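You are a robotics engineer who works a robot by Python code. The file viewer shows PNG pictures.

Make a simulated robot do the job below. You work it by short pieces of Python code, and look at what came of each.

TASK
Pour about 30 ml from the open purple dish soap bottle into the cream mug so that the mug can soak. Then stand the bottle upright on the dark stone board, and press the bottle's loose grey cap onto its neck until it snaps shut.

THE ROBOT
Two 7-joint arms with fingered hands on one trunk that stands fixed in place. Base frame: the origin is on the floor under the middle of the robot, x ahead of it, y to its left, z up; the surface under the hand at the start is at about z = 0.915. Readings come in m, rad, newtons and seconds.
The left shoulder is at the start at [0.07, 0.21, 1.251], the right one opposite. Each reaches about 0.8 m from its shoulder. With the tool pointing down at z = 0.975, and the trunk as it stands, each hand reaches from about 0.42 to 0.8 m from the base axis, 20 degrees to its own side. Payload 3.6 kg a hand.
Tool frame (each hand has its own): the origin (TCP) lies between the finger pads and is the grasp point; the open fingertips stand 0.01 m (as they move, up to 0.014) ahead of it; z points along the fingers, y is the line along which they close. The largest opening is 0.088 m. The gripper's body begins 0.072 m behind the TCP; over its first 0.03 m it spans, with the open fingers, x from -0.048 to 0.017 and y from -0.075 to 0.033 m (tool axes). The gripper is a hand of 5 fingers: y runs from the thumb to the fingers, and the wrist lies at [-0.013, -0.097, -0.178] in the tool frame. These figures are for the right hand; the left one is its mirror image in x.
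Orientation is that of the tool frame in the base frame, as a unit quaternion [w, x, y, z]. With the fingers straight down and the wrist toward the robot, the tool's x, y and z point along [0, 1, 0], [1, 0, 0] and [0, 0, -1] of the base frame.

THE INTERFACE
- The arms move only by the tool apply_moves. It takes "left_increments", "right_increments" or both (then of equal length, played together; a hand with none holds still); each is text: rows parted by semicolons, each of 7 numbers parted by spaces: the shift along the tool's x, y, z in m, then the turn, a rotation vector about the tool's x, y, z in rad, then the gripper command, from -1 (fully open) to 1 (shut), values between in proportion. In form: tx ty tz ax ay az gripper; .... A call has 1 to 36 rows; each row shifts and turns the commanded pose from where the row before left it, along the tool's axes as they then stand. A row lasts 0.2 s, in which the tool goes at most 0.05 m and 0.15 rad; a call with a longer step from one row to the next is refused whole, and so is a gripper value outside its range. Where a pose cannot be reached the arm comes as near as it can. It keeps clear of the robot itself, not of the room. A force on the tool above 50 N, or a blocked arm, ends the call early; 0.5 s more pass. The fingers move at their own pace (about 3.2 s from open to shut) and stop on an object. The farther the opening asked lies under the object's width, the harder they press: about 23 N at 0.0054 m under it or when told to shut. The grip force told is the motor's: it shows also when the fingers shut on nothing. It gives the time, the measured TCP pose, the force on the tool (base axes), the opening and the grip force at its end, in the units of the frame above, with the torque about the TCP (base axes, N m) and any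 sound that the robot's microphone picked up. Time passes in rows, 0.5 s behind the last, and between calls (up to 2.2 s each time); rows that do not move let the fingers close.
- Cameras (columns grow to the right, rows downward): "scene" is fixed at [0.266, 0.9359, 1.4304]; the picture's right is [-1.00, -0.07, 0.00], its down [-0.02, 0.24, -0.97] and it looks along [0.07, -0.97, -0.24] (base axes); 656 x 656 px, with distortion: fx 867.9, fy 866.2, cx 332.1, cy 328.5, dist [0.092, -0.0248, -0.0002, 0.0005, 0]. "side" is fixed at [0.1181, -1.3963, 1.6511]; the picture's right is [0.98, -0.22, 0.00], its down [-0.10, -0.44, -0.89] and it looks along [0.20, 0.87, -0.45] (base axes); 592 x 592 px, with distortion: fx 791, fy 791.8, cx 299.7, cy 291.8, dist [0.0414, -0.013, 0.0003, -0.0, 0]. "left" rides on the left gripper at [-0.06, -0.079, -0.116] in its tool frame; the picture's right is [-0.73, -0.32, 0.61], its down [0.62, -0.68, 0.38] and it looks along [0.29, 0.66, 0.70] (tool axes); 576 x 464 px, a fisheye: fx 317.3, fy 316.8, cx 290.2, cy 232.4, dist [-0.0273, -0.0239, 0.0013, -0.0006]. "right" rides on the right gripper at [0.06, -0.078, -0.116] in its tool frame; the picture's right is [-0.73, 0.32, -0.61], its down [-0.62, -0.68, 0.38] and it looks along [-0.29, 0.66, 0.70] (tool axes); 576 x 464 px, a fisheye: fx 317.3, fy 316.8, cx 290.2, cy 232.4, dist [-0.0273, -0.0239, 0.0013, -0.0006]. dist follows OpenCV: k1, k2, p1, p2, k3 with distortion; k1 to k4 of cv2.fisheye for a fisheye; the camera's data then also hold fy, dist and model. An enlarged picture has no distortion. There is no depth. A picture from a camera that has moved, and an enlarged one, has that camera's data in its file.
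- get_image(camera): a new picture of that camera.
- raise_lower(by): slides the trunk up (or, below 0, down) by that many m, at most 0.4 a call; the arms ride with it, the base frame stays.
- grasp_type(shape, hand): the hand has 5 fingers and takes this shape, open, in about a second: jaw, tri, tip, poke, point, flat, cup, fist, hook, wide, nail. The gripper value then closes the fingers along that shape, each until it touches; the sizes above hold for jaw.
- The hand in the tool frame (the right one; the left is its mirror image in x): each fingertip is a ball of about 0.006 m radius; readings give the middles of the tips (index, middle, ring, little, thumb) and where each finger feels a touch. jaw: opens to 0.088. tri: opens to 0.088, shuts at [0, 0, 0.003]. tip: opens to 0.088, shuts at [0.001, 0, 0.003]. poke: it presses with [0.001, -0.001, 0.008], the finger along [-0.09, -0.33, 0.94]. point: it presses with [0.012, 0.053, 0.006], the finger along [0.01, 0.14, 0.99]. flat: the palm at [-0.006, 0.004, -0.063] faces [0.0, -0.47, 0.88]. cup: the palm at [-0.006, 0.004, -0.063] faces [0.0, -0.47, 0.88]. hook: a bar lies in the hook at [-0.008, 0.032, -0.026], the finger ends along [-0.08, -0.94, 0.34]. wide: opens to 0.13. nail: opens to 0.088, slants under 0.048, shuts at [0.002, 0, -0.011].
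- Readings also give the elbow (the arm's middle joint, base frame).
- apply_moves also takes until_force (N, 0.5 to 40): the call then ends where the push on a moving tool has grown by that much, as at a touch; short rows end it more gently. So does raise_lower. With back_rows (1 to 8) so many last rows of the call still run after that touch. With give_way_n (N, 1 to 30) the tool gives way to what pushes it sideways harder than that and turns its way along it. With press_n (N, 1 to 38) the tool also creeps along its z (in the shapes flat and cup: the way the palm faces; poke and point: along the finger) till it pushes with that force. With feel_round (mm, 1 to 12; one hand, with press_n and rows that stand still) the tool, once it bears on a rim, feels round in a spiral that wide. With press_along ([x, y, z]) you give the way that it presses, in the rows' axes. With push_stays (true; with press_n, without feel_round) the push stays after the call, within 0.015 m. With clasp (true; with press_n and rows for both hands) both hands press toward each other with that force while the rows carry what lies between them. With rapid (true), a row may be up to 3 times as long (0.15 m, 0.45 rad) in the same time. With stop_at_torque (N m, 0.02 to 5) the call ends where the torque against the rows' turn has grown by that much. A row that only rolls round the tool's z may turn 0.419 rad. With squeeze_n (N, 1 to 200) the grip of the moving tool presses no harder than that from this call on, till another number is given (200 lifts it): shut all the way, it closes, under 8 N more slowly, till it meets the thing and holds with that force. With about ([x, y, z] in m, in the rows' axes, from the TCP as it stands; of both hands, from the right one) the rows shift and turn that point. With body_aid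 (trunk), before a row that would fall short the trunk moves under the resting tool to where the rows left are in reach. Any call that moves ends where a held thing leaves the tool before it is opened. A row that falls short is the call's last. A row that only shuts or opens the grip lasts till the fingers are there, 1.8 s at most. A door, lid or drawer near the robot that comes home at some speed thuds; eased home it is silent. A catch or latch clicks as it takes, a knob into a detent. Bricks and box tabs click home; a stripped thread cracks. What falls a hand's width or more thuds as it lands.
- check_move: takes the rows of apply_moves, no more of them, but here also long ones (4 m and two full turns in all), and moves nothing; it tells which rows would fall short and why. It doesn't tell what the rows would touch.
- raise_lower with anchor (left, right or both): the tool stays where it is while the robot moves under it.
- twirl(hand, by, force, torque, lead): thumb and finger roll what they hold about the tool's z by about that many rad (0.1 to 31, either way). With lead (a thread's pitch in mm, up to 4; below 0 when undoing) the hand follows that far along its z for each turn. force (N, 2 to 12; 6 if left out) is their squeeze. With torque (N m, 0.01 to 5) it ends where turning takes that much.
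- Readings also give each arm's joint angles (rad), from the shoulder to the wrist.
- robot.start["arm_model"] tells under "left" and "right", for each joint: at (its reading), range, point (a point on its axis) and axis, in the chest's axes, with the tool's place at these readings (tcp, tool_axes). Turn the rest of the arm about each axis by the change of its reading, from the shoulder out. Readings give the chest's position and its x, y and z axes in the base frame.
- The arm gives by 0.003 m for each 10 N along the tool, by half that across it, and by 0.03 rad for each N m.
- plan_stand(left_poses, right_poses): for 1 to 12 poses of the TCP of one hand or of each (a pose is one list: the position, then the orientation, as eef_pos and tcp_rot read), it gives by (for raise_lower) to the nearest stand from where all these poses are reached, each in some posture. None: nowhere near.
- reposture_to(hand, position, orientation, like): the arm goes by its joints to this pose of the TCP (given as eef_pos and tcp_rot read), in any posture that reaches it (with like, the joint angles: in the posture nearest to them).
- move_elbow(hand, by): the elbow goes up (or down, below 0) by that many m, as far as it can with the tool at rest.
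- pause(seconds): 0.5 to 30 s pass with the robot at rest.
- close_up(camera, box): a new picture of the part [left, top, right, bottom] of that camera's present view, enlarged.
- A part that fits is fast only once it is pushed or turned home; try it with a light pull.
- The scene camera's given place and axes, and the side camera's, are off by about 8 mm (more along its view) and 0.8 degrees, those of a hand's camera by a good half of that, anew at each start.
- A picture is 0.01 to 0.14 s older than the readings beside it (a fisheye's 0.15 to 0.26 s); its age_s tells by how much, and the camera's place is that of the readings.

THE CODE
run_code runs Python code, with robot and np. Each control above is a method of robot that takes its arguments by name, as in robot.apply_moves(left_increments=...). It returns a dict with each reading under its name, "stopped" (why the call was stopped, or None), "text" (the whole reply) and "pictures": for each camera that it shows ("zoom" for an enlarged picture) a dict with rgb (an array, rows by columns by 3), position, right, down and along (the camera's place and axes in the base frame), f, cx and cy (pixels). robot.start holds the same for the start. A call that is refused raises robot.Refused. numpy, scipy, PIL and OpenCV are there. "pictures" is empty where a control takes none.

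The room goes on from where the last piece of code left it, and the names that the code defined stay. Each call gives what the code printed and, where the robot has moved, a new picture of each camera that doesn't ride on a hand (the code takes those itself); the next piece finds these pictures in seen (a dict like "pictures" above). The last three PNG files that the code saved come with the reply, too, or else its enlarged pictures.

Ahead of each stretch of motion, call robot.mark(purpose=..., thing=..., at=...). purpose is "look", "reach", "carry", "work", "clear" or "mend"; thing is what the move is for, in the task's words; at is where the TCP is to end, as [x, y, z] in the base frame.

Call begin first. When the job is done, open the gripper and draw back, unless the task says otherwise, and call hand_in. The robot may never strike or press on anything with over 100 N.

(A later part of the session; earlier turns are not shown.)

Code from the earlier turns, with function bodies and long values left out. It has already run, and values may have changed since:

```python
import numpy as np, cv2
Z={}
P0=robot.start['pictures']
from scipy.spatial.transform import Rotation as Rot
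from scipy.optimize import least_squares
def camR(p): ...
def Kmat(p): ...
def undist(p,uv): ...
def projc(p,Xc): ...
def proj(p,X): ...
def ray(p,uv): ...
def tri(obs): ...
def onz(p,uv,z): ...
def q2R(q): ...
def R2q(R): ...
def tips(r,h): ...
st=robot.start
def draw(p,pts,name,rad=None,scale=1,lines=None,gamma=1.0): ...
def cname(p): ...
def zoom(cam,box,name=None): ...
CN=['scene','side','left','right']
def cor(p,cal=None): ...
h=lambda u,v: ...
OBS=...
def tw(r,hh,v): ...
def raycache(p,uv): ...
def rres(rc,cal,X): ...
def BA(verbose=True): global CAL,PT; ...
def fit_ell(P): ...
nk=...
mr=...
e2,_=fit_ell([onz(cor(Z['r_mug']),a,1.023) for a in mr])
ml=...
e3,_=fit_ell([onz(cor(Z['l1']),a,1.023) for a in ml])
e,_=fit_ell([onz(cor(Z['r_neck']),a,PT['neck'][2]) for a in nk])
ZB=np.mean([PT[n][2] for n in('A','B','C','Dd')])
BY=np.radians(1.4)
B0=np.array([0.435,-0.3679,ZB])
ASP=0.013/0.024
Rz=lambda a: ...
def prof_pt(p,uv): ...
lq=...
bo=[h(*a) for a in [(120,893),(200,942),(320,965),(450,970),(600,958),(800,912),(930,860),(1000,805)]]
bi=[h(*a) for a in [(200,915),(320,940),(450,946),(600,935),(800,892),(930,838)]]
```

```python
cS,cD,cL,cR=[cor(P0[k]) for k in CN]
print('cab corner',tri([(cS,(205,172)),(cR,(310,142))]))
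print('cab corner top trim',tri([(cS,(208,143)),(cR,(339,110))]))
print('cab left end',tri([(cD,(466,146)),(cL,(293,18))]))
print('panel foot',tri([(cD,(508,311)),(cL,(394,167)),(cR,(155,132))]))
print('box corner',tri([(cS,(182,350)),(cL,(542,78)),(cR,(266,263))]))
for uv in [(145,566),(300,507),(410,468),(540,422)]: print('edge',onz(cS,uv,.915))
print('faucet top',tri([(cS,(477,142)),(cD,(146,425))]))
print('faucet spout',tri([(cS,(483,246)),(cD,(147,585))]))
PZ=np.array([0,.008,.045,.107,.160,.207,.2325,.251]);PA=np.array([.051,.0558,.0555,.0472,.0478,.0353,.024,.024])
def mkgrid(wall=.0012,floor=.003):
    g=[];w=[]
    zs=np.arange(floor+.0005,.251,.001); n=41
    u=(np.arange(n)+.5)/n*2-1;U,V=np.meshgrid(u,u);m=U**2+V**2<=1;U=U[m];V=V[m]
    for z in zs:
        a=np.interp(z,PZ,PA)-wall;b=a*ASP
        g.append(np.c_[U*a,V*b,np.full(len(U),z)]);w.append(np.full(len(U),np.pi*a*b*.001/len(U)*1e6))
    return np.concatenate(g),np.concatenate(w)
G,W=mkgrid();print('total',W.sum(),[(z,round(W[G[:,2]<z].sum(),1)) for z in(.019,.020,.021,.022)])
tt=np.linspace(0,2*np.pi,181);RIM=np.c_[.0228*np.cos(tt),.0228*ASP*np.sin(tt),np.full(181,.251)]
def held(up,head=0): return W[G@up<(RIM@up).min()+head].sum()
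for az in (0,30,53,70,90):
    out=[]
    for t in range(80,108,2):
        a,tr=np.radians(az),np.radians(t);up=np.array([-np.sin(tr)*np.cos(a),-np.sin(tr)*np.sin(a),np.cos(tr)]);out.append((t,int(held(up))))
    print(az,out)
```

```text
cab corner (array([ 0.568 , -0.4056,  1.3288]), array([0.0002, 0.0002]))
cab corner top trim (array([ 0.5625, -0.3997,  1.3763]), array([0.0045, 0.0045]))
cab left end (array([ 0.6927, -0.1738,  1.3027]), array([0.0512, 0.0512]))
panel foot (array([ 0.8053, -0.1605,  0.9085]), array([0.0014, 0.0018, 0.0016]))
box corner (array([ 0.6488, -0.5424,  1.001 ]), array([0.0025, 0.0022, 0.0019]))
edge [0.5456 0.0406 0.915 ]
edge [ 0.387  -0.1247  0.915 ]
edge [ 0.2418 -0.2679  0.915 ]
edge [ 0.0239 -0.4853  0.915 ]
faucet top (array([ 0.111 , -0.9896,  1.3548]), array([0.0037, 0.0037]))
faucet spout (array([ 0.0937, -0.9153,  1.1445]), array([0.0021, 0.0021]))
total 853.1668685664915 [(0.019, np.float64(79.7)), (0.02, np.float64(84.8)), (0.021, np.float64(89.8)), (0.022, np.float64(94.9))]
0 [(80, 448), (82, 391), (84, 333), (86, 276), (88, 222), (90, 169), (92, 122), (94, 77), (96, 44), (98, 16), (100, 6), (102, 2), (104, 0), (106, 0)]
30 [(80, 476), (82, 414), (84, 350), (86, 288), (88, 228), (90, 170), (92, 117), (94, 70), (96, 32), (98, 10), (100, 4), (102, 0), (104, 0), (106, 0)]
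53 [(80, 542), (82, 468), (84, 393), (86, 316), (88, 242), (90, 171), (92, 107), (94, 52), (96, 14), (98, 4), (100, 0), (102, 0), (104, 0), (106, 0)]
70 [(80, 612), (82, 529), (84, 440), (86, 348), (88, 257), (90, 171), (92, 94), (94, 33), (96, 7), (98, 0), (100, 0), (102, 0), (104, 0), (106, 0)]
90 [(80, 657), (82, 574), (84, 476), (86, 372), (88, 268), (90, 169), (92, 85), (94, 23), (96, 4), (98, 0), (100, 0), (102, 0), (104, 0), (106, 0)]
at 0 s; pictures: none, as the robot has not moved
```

```python
from scipy.spatial.transform import Slerp
AM=st['arm_model']['right']
def fk(q,am=AM):
    R=np.eye(3);t=np.zeros(3);pts=[]
    for i in range(7):
        a=np.array(am['axis'][i]);a=a/np.linalg.norm(a);p=np.array(am['point'][i]);pts.append(R@p+t)
        Ri=Rot.from_rotvec(a*(q[i]-am['at'][i])).as_matrix()
        t=R@(p-Ri@p)+t;R=R@Ri
    return R@np.array(am['tcp'])+t,R@np.array(am['tool_axes']).T,np.array(pts)
RNG=np.array(AM['range'])
def ik_all(p,R,dz=0,n=40,seed=0):
    rs=np.random.RandomState(seed);ch=np.array(st['chest position'])+[0,0,dz];out=[]
    def f(q):
        a,b,_=fk(q);return np.r_[(a+ch-p)*5,Rot.from_matrix(b@R.T).as_rotvec()]
    for k in range(n):
        so=least_squares(f,rs.uniform(RNG[:,0],RNG[:,1]),bounds=(RNG[:,0],RNG[:,1]),max_nfev=40)
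        if so.cost<1e-6:
            q=so.x;out.append((min((q-RNG[:,0]).min(),(RNG[:,1]-q).min()),q,fk(q)[2][3]+ch))
    return sorted(out,key=lambda a:-a[0])
def Rside(yaw,tilt=0):
    R=np.array([[0,0,1],[0,-1,0],[1,0,0.]]).T
    return Rz(yaw)@Rot.from_rotvec([0,tilt,0]).as_matrix()@R
def Rdown(yaw): return Rz(yaw)@np.array([[0,1,0],[1,0,0],[0,0,-1.]]).T
def mkrows(p0,R0,poses):
    rows=[]
    for p,R,g in poses:
        rows.append(np.r_[R0.T@(np.array(p)-p0),Rot.from_matrix(R0.T@R).as_rotvec(),g]);p0,R0=np.array(p),R
    return np.array(rows)
def txt(rows): return '; '.join(' '.join('%.6f'%a for a in r) for r in rows)
d2r=np.radians
HG=.125
pg=B0+[0,0,HG];Rg=Rside(BY)
KEY={'pre':(pg-.075*Rg[:,2]+[0,0,.02],Rg),'grasp':(pg,Rg),'pour':(np.array([.383,-.365,1.08]),Rside(d2r(90),d2r(95))),
'cap':(np.array([.5346,-.2888,.943]),Rdown(d2r(-88.4))),'capup':(np.array([.49,-.31,1.2]),Rdown(d2r(-30))),'neck':(np.array([.435,-.368,1.2]),Rdown(BY))}
for k,(p,R) in KEY.items():
    for dz in (0,.15):
        o=ik_all(p,R,dz,n=16)
        print(k,dz,len(o))
        for a in o[:3]: print('   ',round(a[0],2),np.round(a[1],2),np.round(a[2],2))
```

```text
pre 0 0
pre 0.15 5
    0.34 [-0.65 -0.06  0.26  2.05  1.27  0.39  0.44] [-0.09 -0.2   1.14]
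    0.19 [-0.63  0.73 -0.3   2.04 -1.34 -1.22 -2.74] [-0.05 -0.41  1.2 ]
    0.11 [-0.59  0.81 -0.39  2.04 -1.3  -1.3  -2.71] [-0.03 -0.43  1.2 ]
grasp 0 4
    0.17 [-0.4   0.05  0.23  2.35  2.34  0.62 -0.72] [-0.02 -0.23  0.96]
    0.17 [-0.41  0.08  0.21  2.35  2.33  0.64 -0.69] [-0.02 -0.24  0.96]
    0.1 [-0.28 -0.3   0.43  2.35 -0.32 -0.4   1.72] [ 0.01 -0.13  0.96]
grasp 0.15 8
    0.25 [-0.38 -0.11  0.3   1.84 -1.93 -0.32 -2.76] [-0.02 -0.18  1.11]
    0.22 [-0.33  0.69 -0.42  1.84 -1.26 -1.17 -2.78] [ 0.02 -0.4   1.16]
    0.06 [-0.19  0.86 -0.67  1.84  2.01  1.36  0.44] [ 0.05 -0.43  1.19]
pour 0 6
    0.09 [ 0.1   2.28 -0.47  2.43 -2.17  0.48 -1.9 ] [ 0.08 -0.45  1.44]
    0.02 [-0.55  1.25  0.73  2.43  1.06 -1.39  0.59] [ 0.05 -0.51  1.17]
    0.01 [-0.09  2.56 -0.48  2.43  0.41 -0.26  1.95] [ 0.12 -0.39  1.5 ]
pour 0.15 3
    0.22 [ 0.41  1.64 -1.02  2.29  0.46 -0.78  1.19] [ 0.09 -0.52  1.4 ]
    0.04 [-0.34  0.58  0.35  2.29  0.55 -1.38  0.11] [ 0.01 -0.39  1.15]
    0.03 [ 2.   -0.01  2.54  2.29 -0.61 -1.06 -2.72] [ 0.36 -0.23  1.51]
cap 0 3
    0.03 [ 1.83  0.5  -2.43  1.55  1.45 -1.39  2.57] [ 0.34 -0.34  1.3 ]
    0.01 [ 1.81  0.52 -2.4   1.55 -1.71  1.41 -0.58] [ 0.34 -0.35  1.3 ]
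    0.01 [ 1.81  0.52 -2.39  1.55 -1.72  1.41 -0.58] [ 0.34 -0.35  1.3 ]
cap 0.15 5
    0.05 [ 1.29  0.47 -2.11  1.18 -2.03  1.36 -0.61] [ 0.34 -0.33  1.31]
    0.04 [ 0.53 -0.36  0.54  1.18 -1.17 -1.32  1.32] [ 0.24 -0.12  1.16]
    0.02 [ 0.54 -0.38  0.58  1.18  1.94  1.3  -1.83] [ 0.24 -0.11  1.16]
capup 0 7
    0.24 [-0.37  2.25  0.51  2.06 -1.65  1.18 -1.69] [ 0.17 -0.44  1.43]
    0.2 [-0.4   2.22  0.55  2.06  1.47 -1.21  1.44] [ 0.17 -0.45  1.42]
    0.09 [-0.24  2.47  0.26  2.06  1.63 -0.92  1.45] [ 0.16 -0.39  1.48]
capup 0.15 4
    0.02 [ 1.76  1.2  -1.87  2.15 -2.23  1.39 -1.58] [ 0.2  -0.49  1.42]
    0.02 [ 1.75  1.21 -1.86  2.15  0.91 -1.39  1.56] [ 0.2  -0.49  1.42]
    0.01 [ 1.7   1.21 -1.81  2.15  0.9  -1.41  1.55] [ 0.2  -0.49  1.41]
neck 0 3
    0.14 [ 0.21  1.69  0.16  2.12  1.53 -1.27  0.57] [ 0.09 -0.51  1.3 ]
    0.04 [-0.49  1.6   0.92  2.12  1.48 -1.37  0.56] [ 0.1  -0.52  1.27]
    0.02 [ 2.5  -0.38  2.07  2.12 -1.61 -1.12 -1.68] [ 0.26 -0.12  1.48]
neck 0.15 6
    0.27 [-0.23  2.29 -0.31  2.21 -2.26  0.28 -1.74] [ 0.14 -0.45  1.59]
    0.06 [-0.34  2.51 -0.37  2.21 -0.01 -0.17  2.41] [ 0.18 -0.4   1.62]
    0.05 [ 2.48  0.05  2.51  2.21 -1.14 -0.67 -2.36] [ 0.28 -0.24  1.63]
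at 0 s; pictures: none, as the robot has not moved
```

```python
p0=np.array(st['right_eef_pos']);R0=q2R(st['right_tcp_rot'])
def seq(dz,capyaw=-65):
    o=np.array([0,0,-dz])
    return [(p0+o,R0,-1),(pg-.075*Rg[:,2]+[0,0,.03]+o,Rg,-1),(pg+o,Rg,-1),(pg+o+[0,0,.03],Rg,-1),
    (np.array([.383,-.365,1.08])+o,Rside(d2r(90),d2r(96)),-1),(pg+o+[0,0,.03],Rg,-1),(pg+o,Rg,-1),
    (pg-.075*Rg[:,2]+[0,0,.06]+o,Rg,-1),(np.array([.44,-.27,1.2])+o,Rside(d2r(10),d2r(45)),-1),(np.array([.5346,-.2888,1.05])+o,Rdown(d2r(capyaw)),-1),
    (np.array([.5346,-.2888,.957])+o,Rdown(d2r(capyaw)),-1),(np.array([.5,-.3,1.2])+o,Rdown(d2r(capyaw+55)),-1),(np.array([.435,-.368,1.22])+o,Rdown(d2r(capyaw+90)),-1),(np.array([.435,-.368,1.19])+o,Rdown(d2r(capyaw+90)),-1)]
for dz in(.001,.1,.15):
    r=robot.check_move(right_increments=txt(mkrows(p0,R0,seq(dz))));print(dz,r['text']);print([k for k in r])
```

```text
0.001 right hand would fall short: row 2, 3, 4, 5, 6, 7, 8, 9, 10 (row 2: joint 4 at its end (1 is at the shoulder); short by 0.166 m and 1.152 rad; another posture of the arm reaches the last pose; with body_aid the robot looks for a place from which the rows are in reach)
right fingertips at the last pose, as now bent (base frame): [[0.476, -0.343, 1.187], [0.483, -0.355, 1.186], [0.489, -0.368, 1.189], [0.492, -0.38, 1.205], [0.388, -0.389, 1.188]]
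['stopped', 'text', 'right hand would fall short', 'right fingertips at the last pose, as now bent (base frame)', 'pictures']
0.1 right hand would fall short: row 2, 3, 4, 5, 6, 7, 8, 9, 10, 11, 12 (row 2: joint 4 at its end (1 is at the shoulder); short by 0.188 m and 1.292 rad; another posture of the arm reaches the last pose; with body_aid the robot looks for a place from which the rows are in reach)
right fingertips at the last pose, as now bent (base frame): [[0.476, -0.343, 1.088], [0.483, -0.355, 1.087], [0.489, -0.368, 1.09], [0.492, -0.381, 1.106], [0.388, -0.389, 1.089]]
['stopped', 'text', 'right hand would fall short', 'right fingertips at the last pose, as now bent (base frame)', 'pictures']
0.15 right hand would fall short: row 2, 3, 4, 5, 6, 7, 8, 9, 10, 11, 12, 13, 14 (row 2: joint 4 at its end (1 is at the shoulder); short by 0.187 m and 1.292 rad; another posture of the arm reaches the last pose; with body_aid the robot looks for a place from which the rows are in reach)
right fingertips at the last pose, as now bent (base frame): [[0.476, -0.343, 1.038], [0.483, -0.356, 1.037], [0.489, -0.368, 1.04], [0.492, -0.381, 1.056], [0.388, -0.39, 1.039]]
['stopped', 'text', 'right hand would fall short', 'right fingertips at the last pose, as now bent (base frame)', 'pictures']
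at 0 s; pictures: scene, side
```

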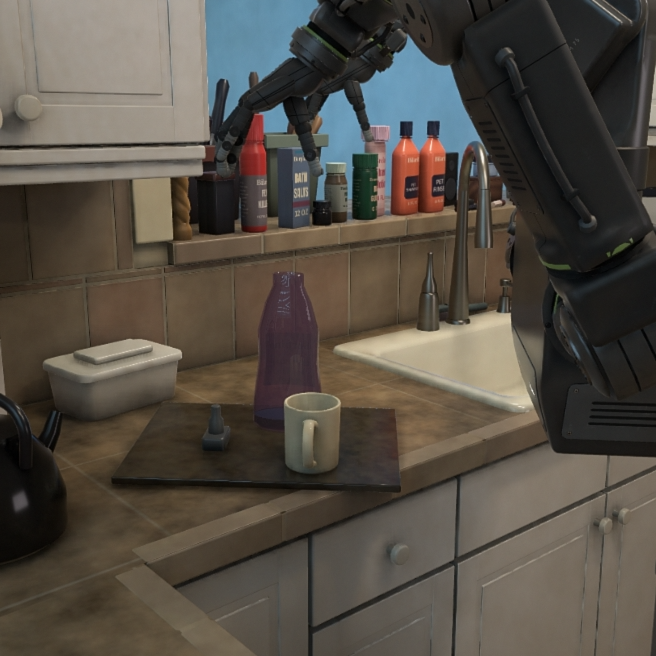

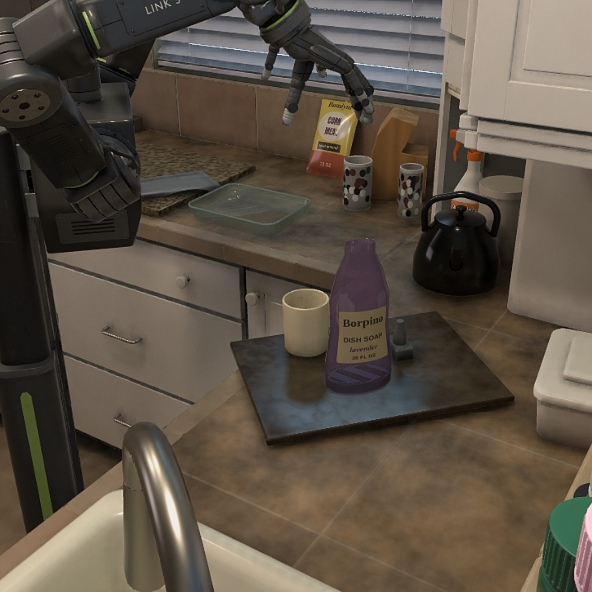

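```python
from scipy.interpolate import CubicSpline, PchipInterpolator
from scipy.spatial import cKDTree
from scipy.spatial.transform import RotationSpline
WR=np.array([-.013,-.097,-.178])
def handsph(op=.088):
    s=[];y=op/2+.006
    def seg(a,b,r,n=4):
        for t in np.linspace(0,1,n): s.append(np.r_[np.array(a)*(1-t)+np.array(b)*t,r])
    for xb,xt,zt in[(.012,.005,.002),(-.006,-.009,.003),(-.023,-.023,0),(-.04,-.036,-.014)]:
        seg([xb,.028,-.052],[(xb+xt)/2,.025+y*.45,-.025],.008);seg([(xb+xt)/2,.025+y*.45,-.025],[xt,y,zt],.0065)
        seg([xb*.8-.002,-.025,-.097],[xb,.02,-.063],.013)
    seg([0,-.028,-.07],[0,-.015-y*.45,-.04],.012);seg([0,-.015-y*.45,-.04],[0,-y,.001],.007)
    ax=np.array([0,.6,.8]);e2=np.array([0,.8,-.6])
    for d in(.0,.03,.06):
        for a in np.linspace(0,2*np.pi,10,endpoint=False): s.append(np.r_[WR+ax*(d+.015)+.031*(np.cos(a)*np.array([1,0,0])+np.sin(a)*e2),.014])
    s.append(np.r_[WR,.052]);s.append([.065,-.09,-.128,.028])
    return np.array(s)
def botpts(c=B0,R=None):
    R=Rz(BY) if R is None else R;t=np.linspace(0,2*np.pi,60,endpoint=False)
    return np.concatenate([np.c_[np.interp(z,PZ,PA)*np.cos(t),np.interp(z,PZ,PA)*ASP*np.sin(t),np.full(60,z)] for z in np.linspace(0,.251,64)])@R.T+c
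MUG=np.array([.383,-.232,1.0238]);t_=np.linspace(0,2*np.pi,60)
mugpts=np.concatenate([np.c_[MUG[0]+.0403*np.cos(t_),MUG[1]+.0403*np.sin(t_),np.full(60,z)] for z in np.linspace(ZB,MUG[2]+.001,24)])
KB,KM=cKDTree(botpts()),cKDTree(mugpts)
def cabd(X):
    d=X-[.565,-.403,1.325];a=d@[.707,.707,0];b=d@[.707,-.707,0]
    return np.linalg.norm(np.c_[np.minimum(a,0),np.minimum(b,0),np.minimum(d[:,2],0)],axis=1)
def clear(p,R,op=.088,kb=None):
    s=handsph(op);X=p+s[:,:3]@R.T
    return np.array([((kb or KB).query(X)[0]-s[:,3]).min(),(KM.query(X)[0]-s[:,3]).min(),(X[:,2]-s[:,3]-ZB).min(),(cabd(X)-s[:,3]).min()])
def sample(fn,vmax=.04,wmax=.12,ease=(1,1),N=400):
    # fn(s)->(p,R); rows of even length with eased ends
    ss=np.linspace(0,1,N);P=[fn(s) for s in ss]
    c=np.r_[0,np.cumsum([max(np.linalg.norm(P[i+1][0]-P[i][0])/vmax,np.linalg.norm(Rot.from_matrix(P[i][1].T@P[i+1][1]).as_rotvec())/wmax) for i in range(N-1)])]
    a=[.35,.7] if ease[0] else [];b=[.7,.35] if ease[1] else []
    n=max(0,int(np.ceil(c[-1]-sum(a)-sum(b))));w=np.array(a+[1]*n+b,float);u=np.cumsum(w)/w.sum()*c[-1]
    return [fn(float(np.interp(x,c,ss))) for x in u]
def spl(keys,ts=None,off=np.zeros(3)):
    ts=np.linspace(0,1,len(keys)) if ts is None else np.array(ts,float)
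    cs=CubicSpline(ts,np.array([k[0] for k in keys]),bc_type='natural');rr=Rot.from_matrix([k[1] for k in keys])
    rs=RotationSpline(ts,rr) if len(keys)>2 else Slerp(ts,rr)
    def fn(s):
        R=rs(min(max(s,0),1)).as_matrix();return cs(s)-R@off,R
    return fn
def bez(pts,s):
    p=[np.array(a,float) for a in pts]
    while len(p)>1: p=[p[i]*(1-s)+p[i+1]*s for i in range(len(p)-1)]
    return p[0]
def slerp(Ra,Rb,s): return Ra@Rot.from_rotvec(Rot.from_matrix(Ra.T@Rb).as_rotvec()*s).as_matrix()
DZ=.15;SH=np.array([.07,-.2105,1.251+DZ])
ppre=pg-.075*Rg[:,2]+[0,0,.015]
def f1(s):
    R=slerp(R0,Rg,s);w=bez([p0+R0@WR,[.23,-.52,1.36],[.15,-.40,1.10],ppre+Rg@WR],s);return w-R@WR,R
path1=sample(f1,.045,.135)
for p,R in path1: print(p,np.round(np.linalg.norm(p+R@WR-SH),3),clear(p,R))
def chk(poses,dz=DZ,frm=None):
    a,b=frm or (p0,R0);o=np.array([0,0,-dz])
    r=robot.check_move(right_increments=txt(mkrows(a,b,([(a+o,b,-1)] if dz else [])+[(k[0]+o,k[1],-1) for k in poses])));return r['text'].split('\n')[0]
print(chk(path1+[(pg,Rg)]))
```

```text
[ 0.3704 -0.4174  1.3742] 0.333 [0.1886 0.3713 0.4344 0.1383]
[ 0.3744 -0.4236  1.3536] 0.325 [0.1728 0.3528 0.4115 0.1352]
[ 0.3793 -0.43    1.3247] 0.315 [0.1514 0.3244 0.3794 0.1326]
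[ 0.383  -0.4339  1.2964] 0.306 [0.1313 0.2965 0.3483 0.1332]
[ 0.3857 -0.4357  1.269 ] 0.299 [0.1065 0.2694 0.3186 0.1393]
[ 0.3873 -0.4356  1.2427] 0.295 [0.0853 0.2433 0.2905 0.1498]
[ 0.3879 -0.4339  1.2176] 0.293 [0.0695 0.2183 0.264  0.1635]
[ 0.3875 -0.4309  1.1939] 0.294 [0.061  0.1947 0.2396 0.1793]
[ 0.3862 -0.4268  1.1717] 0.298 [0.0477 0.1726 0.2172 0.1963]
[ 0.3841 -0.4217  1.1513] 0.305 [0.0382 0.1521 0.1971 0.2139]
[ 0.3812 -0.4159  1.1327] 0.313 [0.0306 0.1334 0.1794 0.2315]
[ 0.3778 -0.4093  1.1161] 0.323 [0.0254 0.1165 0.1643 0.2487]
[ 0.3741 -0.4022  1.1018] 0.333 [0.0246 0.1015 0.1426 0.265 ]
[ 0.3702 -0.3947  1.0898] 0.343 [0.0277 0.0883 0.1207 0.2802]
[ 0.3664 -0.3868  1.0805] 0.352 [0.032  0.0771 0.1013 0.2937]
[ 0.3629 -0.3786  1.074 ] 0.36 [0.037  0.0679 0.086  0.3053]
[ 0.3609 -0.3727  1.0712] 0.365 [0.0407 0.063  0.0781 0.312 ]
[ 0.36   -0.3697  1.0705] 0.367 [0.0418 0.061  0.075  0.3148]
every row is in reach
at 0 s; pictures: scene, side
```

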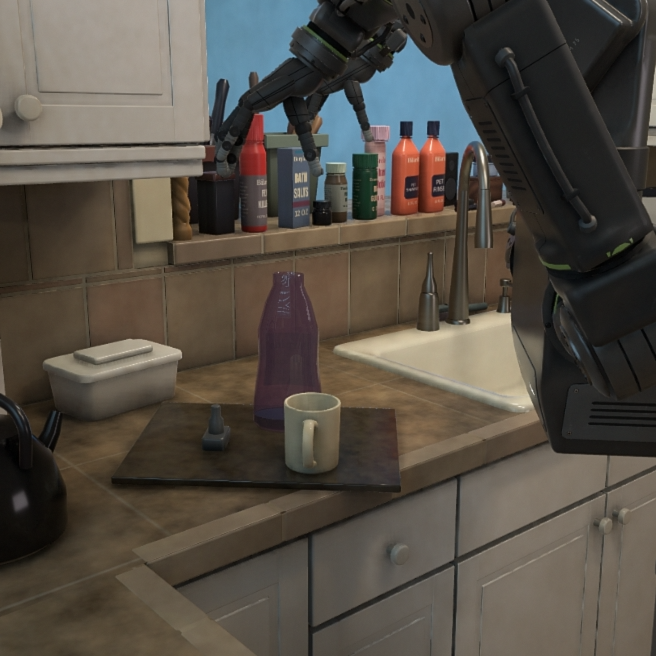

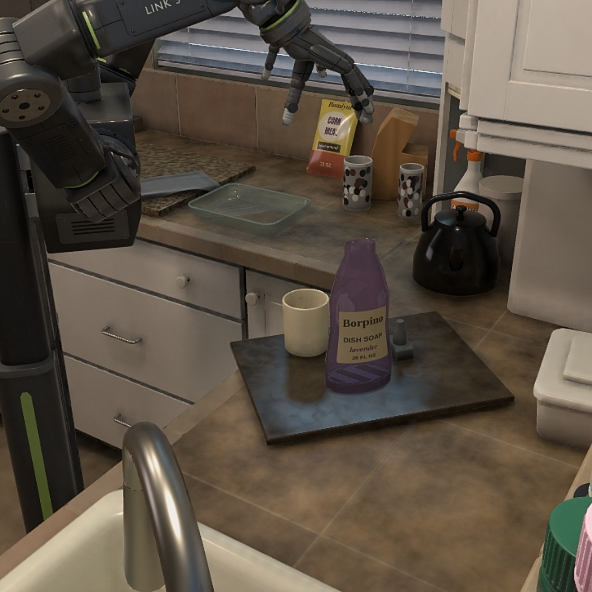

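```python
c1=[f1(s) for s in(.25,.5,.75,1)]+[(pg,Rg),(pg+[0,0,.03],Rg)]
LIPT=np.array([.251-HG,0,.023])
for phi in (90,105):
    Rp=Rside(d2r(phi),d2r(96));lip=MUG+[0,0,.02]-.008*np.array([np.cos(d2r(phi)),np.sin(d2r(phi)),0]);pp=lip-Rp@LIPT
    print(phi,pp,np.linalg.norm(pp+Rp@WR-SH))
    c2=[(pg*(1-s)+pp*s+[0,0,.03*(1-s)],slerp(Rg,Rp,s)) for s in(.33,.66,1)]
    print([round(np.linalg.norm(p+R@WR-SH),3) for p,R in c2])
    print(chk(c1+c2))
    c3=c2[::-1][1:]+[(pg+[0,0,.03],Rg),(pg,Rg)]
    print(chk(c1+c2+c3))
Rc=Rdown(d2r(-65));pc=np.array([.5346,-.2888,.957])
c4=[(pg+[-.05,0,.08],slerp(Rg,Rc,.1)),(np.array([.39,-.31,1.2]),slerp(Rg,Rc,.3)),(np.array([.48,-.25,1.17]),slerp(Rg,Rc,.6)),(pc+[0,0,.08],Rc),(pc,Rc)]
print([(round(np.linalg.norm(p+R@WR-SH),3),clear(p,R)) for p,R in c4])
print(chk(c1+c2+c3+c4))
c5=[(np.array([.52,-.3,1.15]),Rdown(d2r(-25))),(np.array([.435,-.368,1.23]),Rdown(d2r(25))),(np.array([.435,-.368,1.19]),Rdown(d2r(25)))]
print(chk(c1+c2+c3+c4+c5))
```

```text
90 [ 0.383  -0.3629  1.0798] 0.2976053469239671
[np.float64(0.339), np.float64(0.308), np.float64(0.298)]
right hand would fall short: row 5 (row 5: joint 6 at its end (1 is at the shoulder); short by 0.044 m and 0.489 rad; another posture of the arm reaches the last pose; with body_aid the robot looks for a place from which the rows are in reach)
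right hand would fall short: row 5 (row 5: joint 6 at its end (1 is at the shoulder); short by 0.044 m and 0.489 rad; another posture of the arm reaches the last pose; with body_aid the robot looks for a place from which the rows are in reach)
105 [ 0.4169 -0.3584  1.0798] 0.33440040182594233
[np.float64(0.355), np.float64(0.336), np.float64(0.334)]
right hand would fall short: row 5 (row 5: joint 6 at its end (1 is at the shoulder); short by 0.044 m and 0.489 rad; another posture of the arm reaches the last pose; with body_aid the robot looks for a place from which the rows are in reach)
right hand would fall short: row 5 (row 5: joint 6 at its end (1 is at the shoulder); short by 0.044 m and 0.489 rad; another posture of the arm reaches the last pose; with body_aid the robot looks for a place from which the rows are in reach)
[(np.float64(0.294), array([0.0327, 0.1112, 0.1628, 0.2469])), (np.float64(0.201), array([0.0145, 0.1646, 0.2409, 0.2003])), (np.float64(0.291), array([0.0398, 0.1416, 0.2237, 0.1748])), (np.float64(0.452), array([0.0312, 0.0844, 0.097 , 0.1743])), (np.float64(0.49), array([0.0261, 0.0492, 0.017 , 0.2223]))]
right hand would fall short: row 5, 16, 17, 18, 19 (row 5: joint 6 at its end (1 is at the shoulder); short by 0.044 m and 0.489 rad; another posture of the arm reaches the last pose; with body_aid the robot looks for a place from which the rows are in reach)
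right hand would fall short: row 5, 16, 17, 18, 19, 20, 21, 22 (row 5: joint 6 at its end (1 is at the shoulder); short by 0.044 m and 0.489 rad; another posture of the arm reaches the last pose; with body_aid the robot looks for a place from which the rows are in reach)
at 0 s; pictures: scene, side
```

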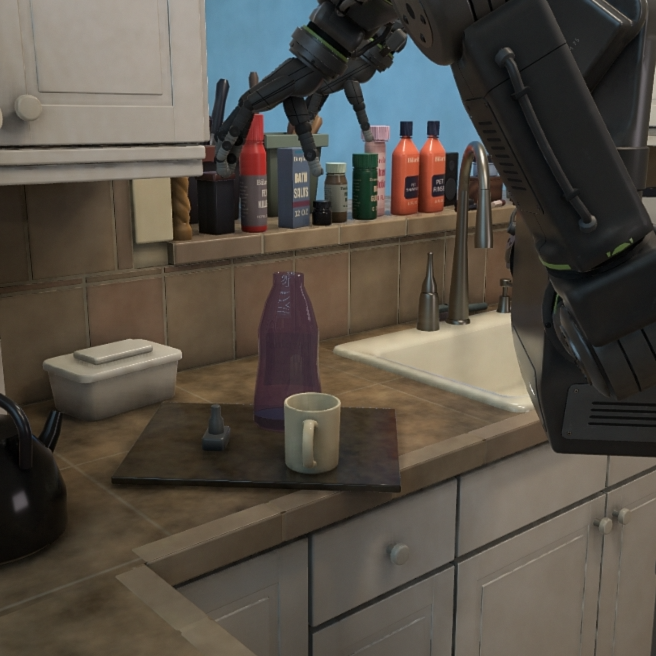

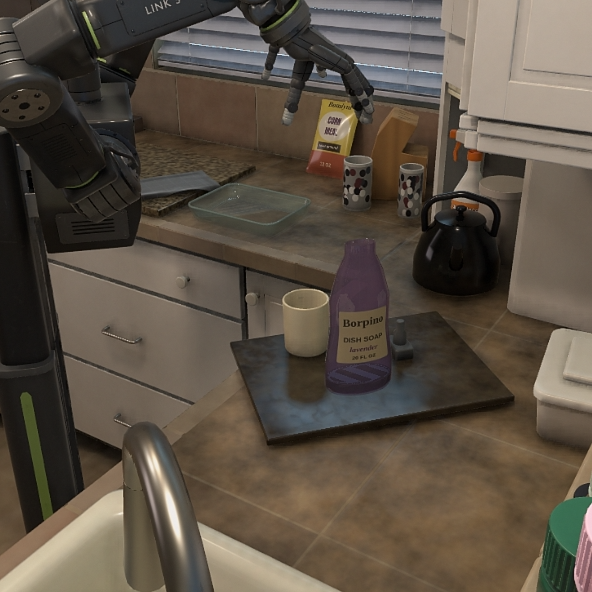

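```python
robot.mark(purpose='reach',thing='purple dish soap bottle',at=[float(a) for a in pg])
r=robot.raise_lower(by=0.145,anchor='right');print(r['text']);last=r
p0=np.array(r['right_eef_pos']);R0=q2R(r['right_tcp_rot'])
CH=np.array(r['chest position']);SH=CH+[.068,-.2086,0]
path1=sample(f1,.045,.135)
print(chk(path1+[(pg,Rg)],0))
print(chk(path1+[(pg,Rg),(pg+[0,0,.03],Rg)]+c2+c3,0))
```

```text
t: 2.9
left_eef_pos: [0.4095, -0.0418, 1.5039]
left_tcp_rot: [-0.001, 0.707, 0.707, 0.0]
left_force: [0.6, 0.7, -0.2]
left_wrist_torque: [0.0, 0.02, 0.0]
left_opening: 0.0877
left_gripper_force: 0.0
left_shape: jaw
left_fingertips: [[-0.0051, 0.0484, 0.0015], [0.0096, 0.0498, 0.0036], [0.0228, 0.0502, 0.0], [0.0356, 0.0479, -0.0156], [0.0, -0.0494, 0.0005]]
left_joint angles: [2.646, 0.222, -1.803, 1.67, -1.162, 1.41, -1.775]
left_elbow: [0.2216, 0.2487, 1.6589]
right_eef_pos: [0.3677, -0.4142, 1.384]
right_tcp_rot: [-0.003, 0.707, 0.708, 0.001]
right_force: [0.5, 0.5, 0.5]
right_wrist_torque: [-0.02, -0.02, 0.01]
right_opening: 0.0878
right_gripper_force: 0.0
right_shape: jaw
right_fingertips: [[0.0055, 0.0485, 0.0011], [-0.0089, 0.0506, 0.0029], [-0.0227, 0.0494, 0.0004], [-0.0364, 0.0474, -0.0158], [0.0002, -0.0508, 0.0011]]
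right_joint angles: [0.62, 2.307, -0.463, 2.143, 2.093, -0.848, 0.199]
right_elbow: [-0.0228, -0.4449, 1.5698]
trunk travel left (down, up): [-0.931, 0.009]
chest position: [0.0015, -0.0024, 1.3955]
chest axes: [[1.0, 0.0, -0.0014], [0.0, 1.0, 0.0015], [0.0014, -0.0015, 1.0]]
every row is in reach
every row is in reach
at 3 s; pictures: scene, side
```

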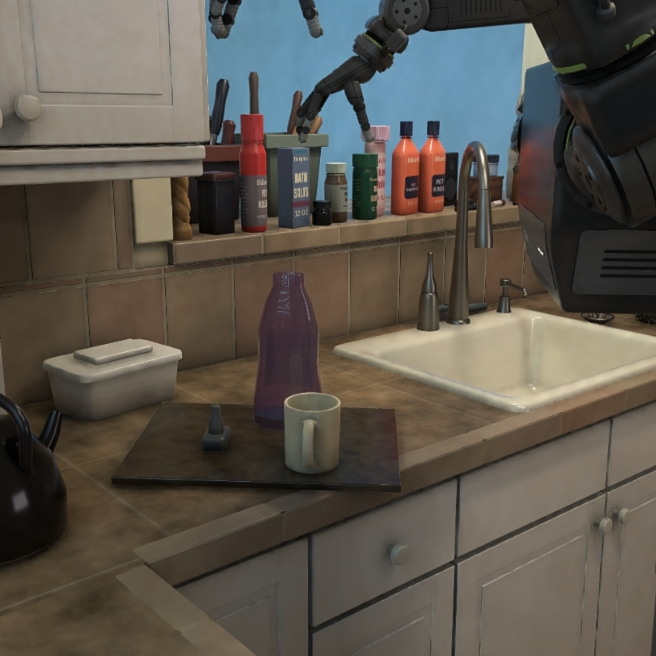

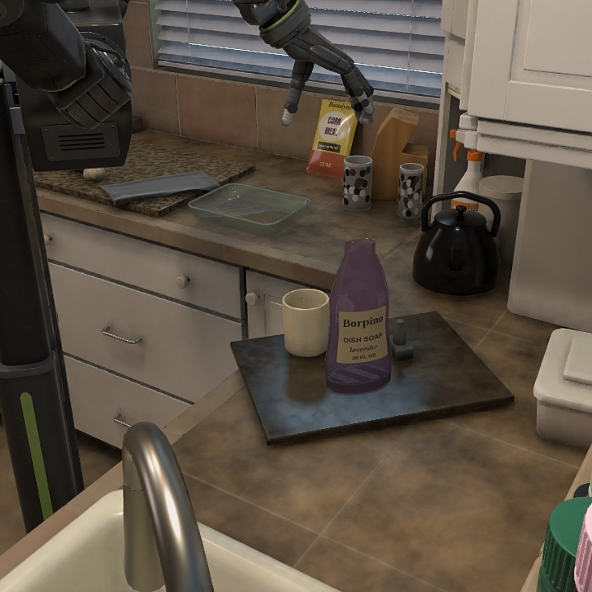

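```python
def img(cam):
    p=robot.get_image(camera=cam)['pictures'][cam];p['cam']=cam;return p
def zoomat(cam,X,half,name=None):
    p=img(cam);uv=proj(cor(p),X)[0];H,Wd=p['rgb'].shape[:2]
    u=min(max(uv[0],half),Wd-half);v=min(max(uv[1],half),H-half)
    return zoom(cam,[u-half,v-half,u+half,v+half],name)
zoomat('left',MUG-[0,0,.03],34,'l_mug0')
def f1(s):
    R=slerp(R0,Rg,s);w=bez([p0+R0@WR,[.22,-.52,1.36],[.135,-.39,1.10],ppre+Rg@WR],s);return w-R@WR,R
ppre=pg-.07*Rg[:,2]+[0,0,.008]
path1=sample(f1,.042,.125)
print(np.min([clear(p,R) for p,R in path1],axis=0))
res=chk(path1+[(pg,Rg),(pg+[0,0,.03],Rg)]+c2+c3,0);print(res)
CMD=[p0,R0];LOG=[]
def brief(r):
    print('\n'.join(l for l in r['text'].split('\n') if not l.startswith(('left_','chest axes','trunk'))))
def pose(r=None):
    r=r or last;return np.array(r['right_eef_pos']),q2R(r['right_tcp_rot'])
def go(poses,g=None,quiet=False,**kw):
    global CMD,last
    poses=[(k[0],k[1],k[2] if len(k)>2 else g) for k in poses]
    r=robot.apply_moves(right_increments=txt(mkrows(CMD[0],CMD[1],poses)),**kw);last=r;LOG.append(r)
    for k,p in r['pictures'].items(): p['cam']=k
    CMD=[np.array(poses[-1][0]),poses[-1][1]];p,R=pose(r)
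    if not quiet: brief(r)
    print('stopped',r['stopped'],'err mm',np.round(1000*(p-CMD[0]),1),'deg',np.round(np.degrees(Rot.from_matrix(R@CMD[1].T).as_rotvec()),2))
    if r['stopped']: CMD=[p,R]
    return r
if res.startswith('every'):
    r=go(path1,-1)
    pr=img('right');draw(cor(pr),tips(r,'right'),'a.png',.006,2,gamma=.7)
    draw(Z['l_mug0'],None,'b.png')
```

```text
[0.0313 0.0556 0.068  0.1364]
every row is in reach
t: 8.1
right_eef_pos: [0.3662, -0.3695, 1.0646]
right_tcp_rot: [-0.007, 0.708, 0.009, 0.706]
right_force: [0.0, 0.1, 0.0]
right_wrist_torque: [-0.01, 0.03, 0.02]
right_opening: 0.0881
right_gripper_force: 0.0
right_shape: jaw
right_fingertips: [[0.0055, 0.0485, 0.0011], [-0.0089, 0.0506, 0.0029], [-0.0227, 0.0494, 0.0004], [-0.0364, 0.0474, -0.0158], [0.0002, -0.0508, 0.0011]]
right_joint angles: [-0.557, 0.813, -0.412, 2.023, 1.85, 1.312, 0.428]
right_elbow: [-0.0223, -0.4257, 1.1945]
right joints allow a turn about the tool's z of: [1.745, -4.014]
chest position: [0.0011, -0.002, 1.3957]
stopped None err mm [1.2 0.1 1.1] deg [-0.16  0.16 -0.1 ]
at 8 s; pictures: scene, side, a.png, b.png
```

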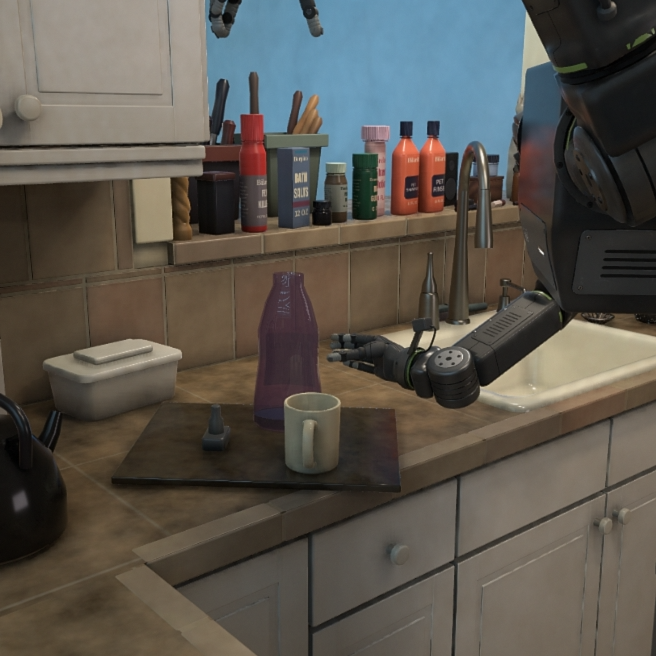

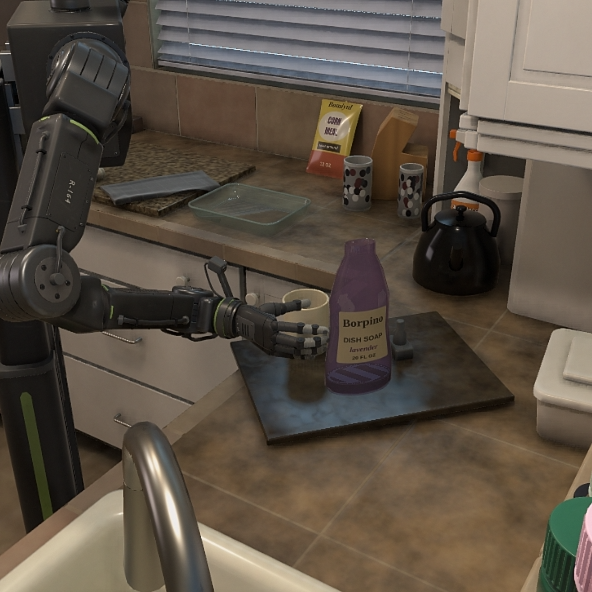

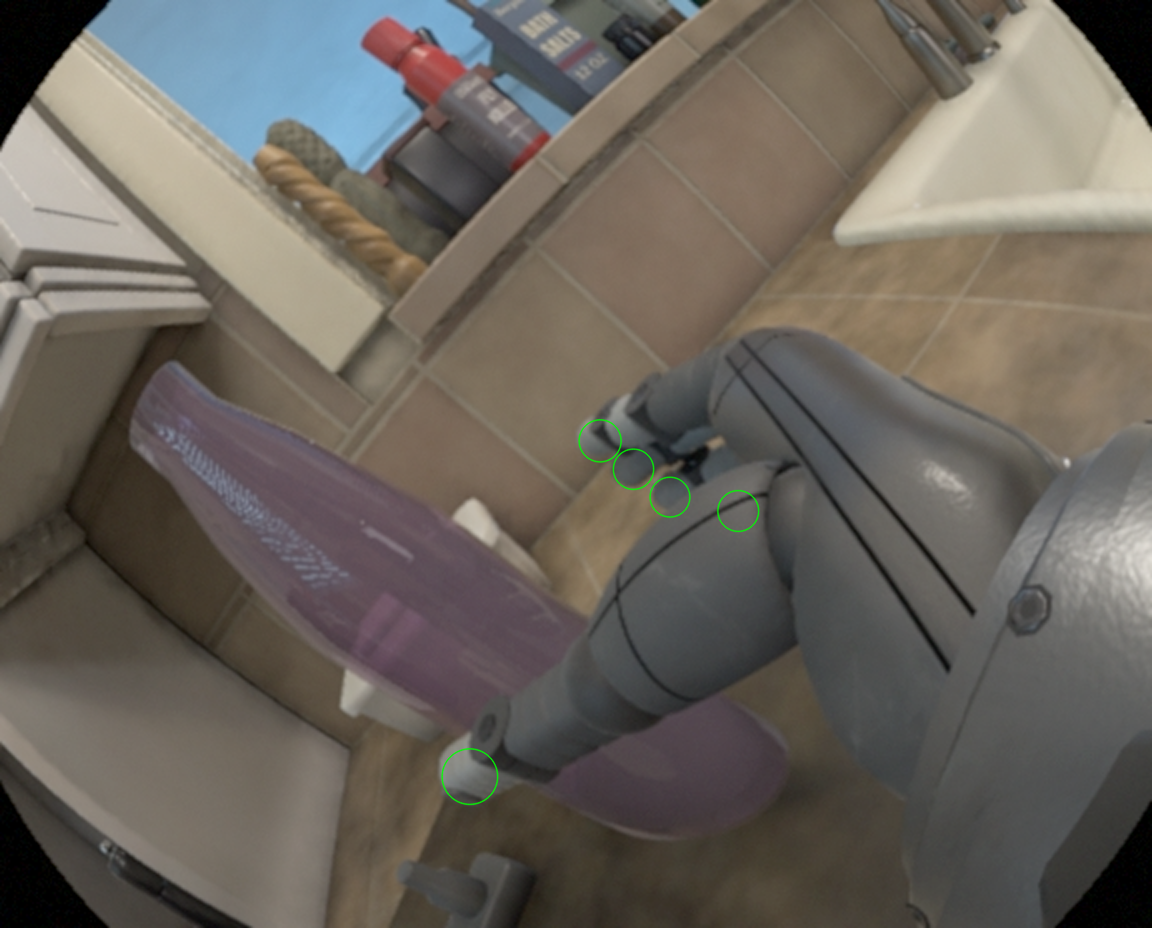

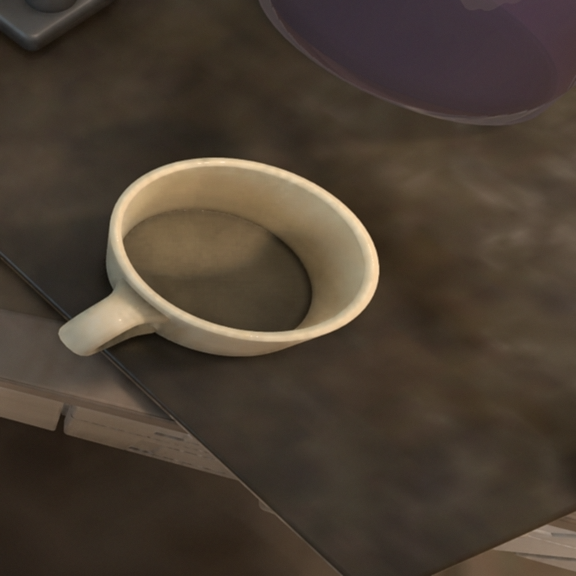

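```python
def rings(c,R,zs=None,wall=0):
    t=np.linspace(0,2*np.pi,91)
    return [np.c_[(np.interp(z,PZ,PA)-wall)*np.cos(t),(np.interp(z,PZ,PA)-wall)*ASP*np.sin(t),np.full(91,z)]@R.T+c for z in (PZ if zs is None else zs)]
rpre=r;Z['r_pre']=pr
draw(cor(pr),[PT['captip']],'a.png',.0065,2,rings(B0,Rz(BY)),gamma=.7)
zoomat('scene',pose()[0],45,'s_pre');zoomat('side',pose()[0],45,'d_pre');zoomat('right',PT['captip'],35,'r_precap');zoomat('right',PT['neck'],40,'r_preneck')
draw(cor(Z['s_pre']),tips(r,'right'),'b.png',.006,2,rings(B0,Rz(BY)),gamma=.7)
draw(cor(Z['d_pre']),tips(r,'right'),'c.png',.006,2,rings(B0,Rz(BY)),gamma=.7);
```

```text
at 8 s; pictures: a.png, b.png, c.png
```

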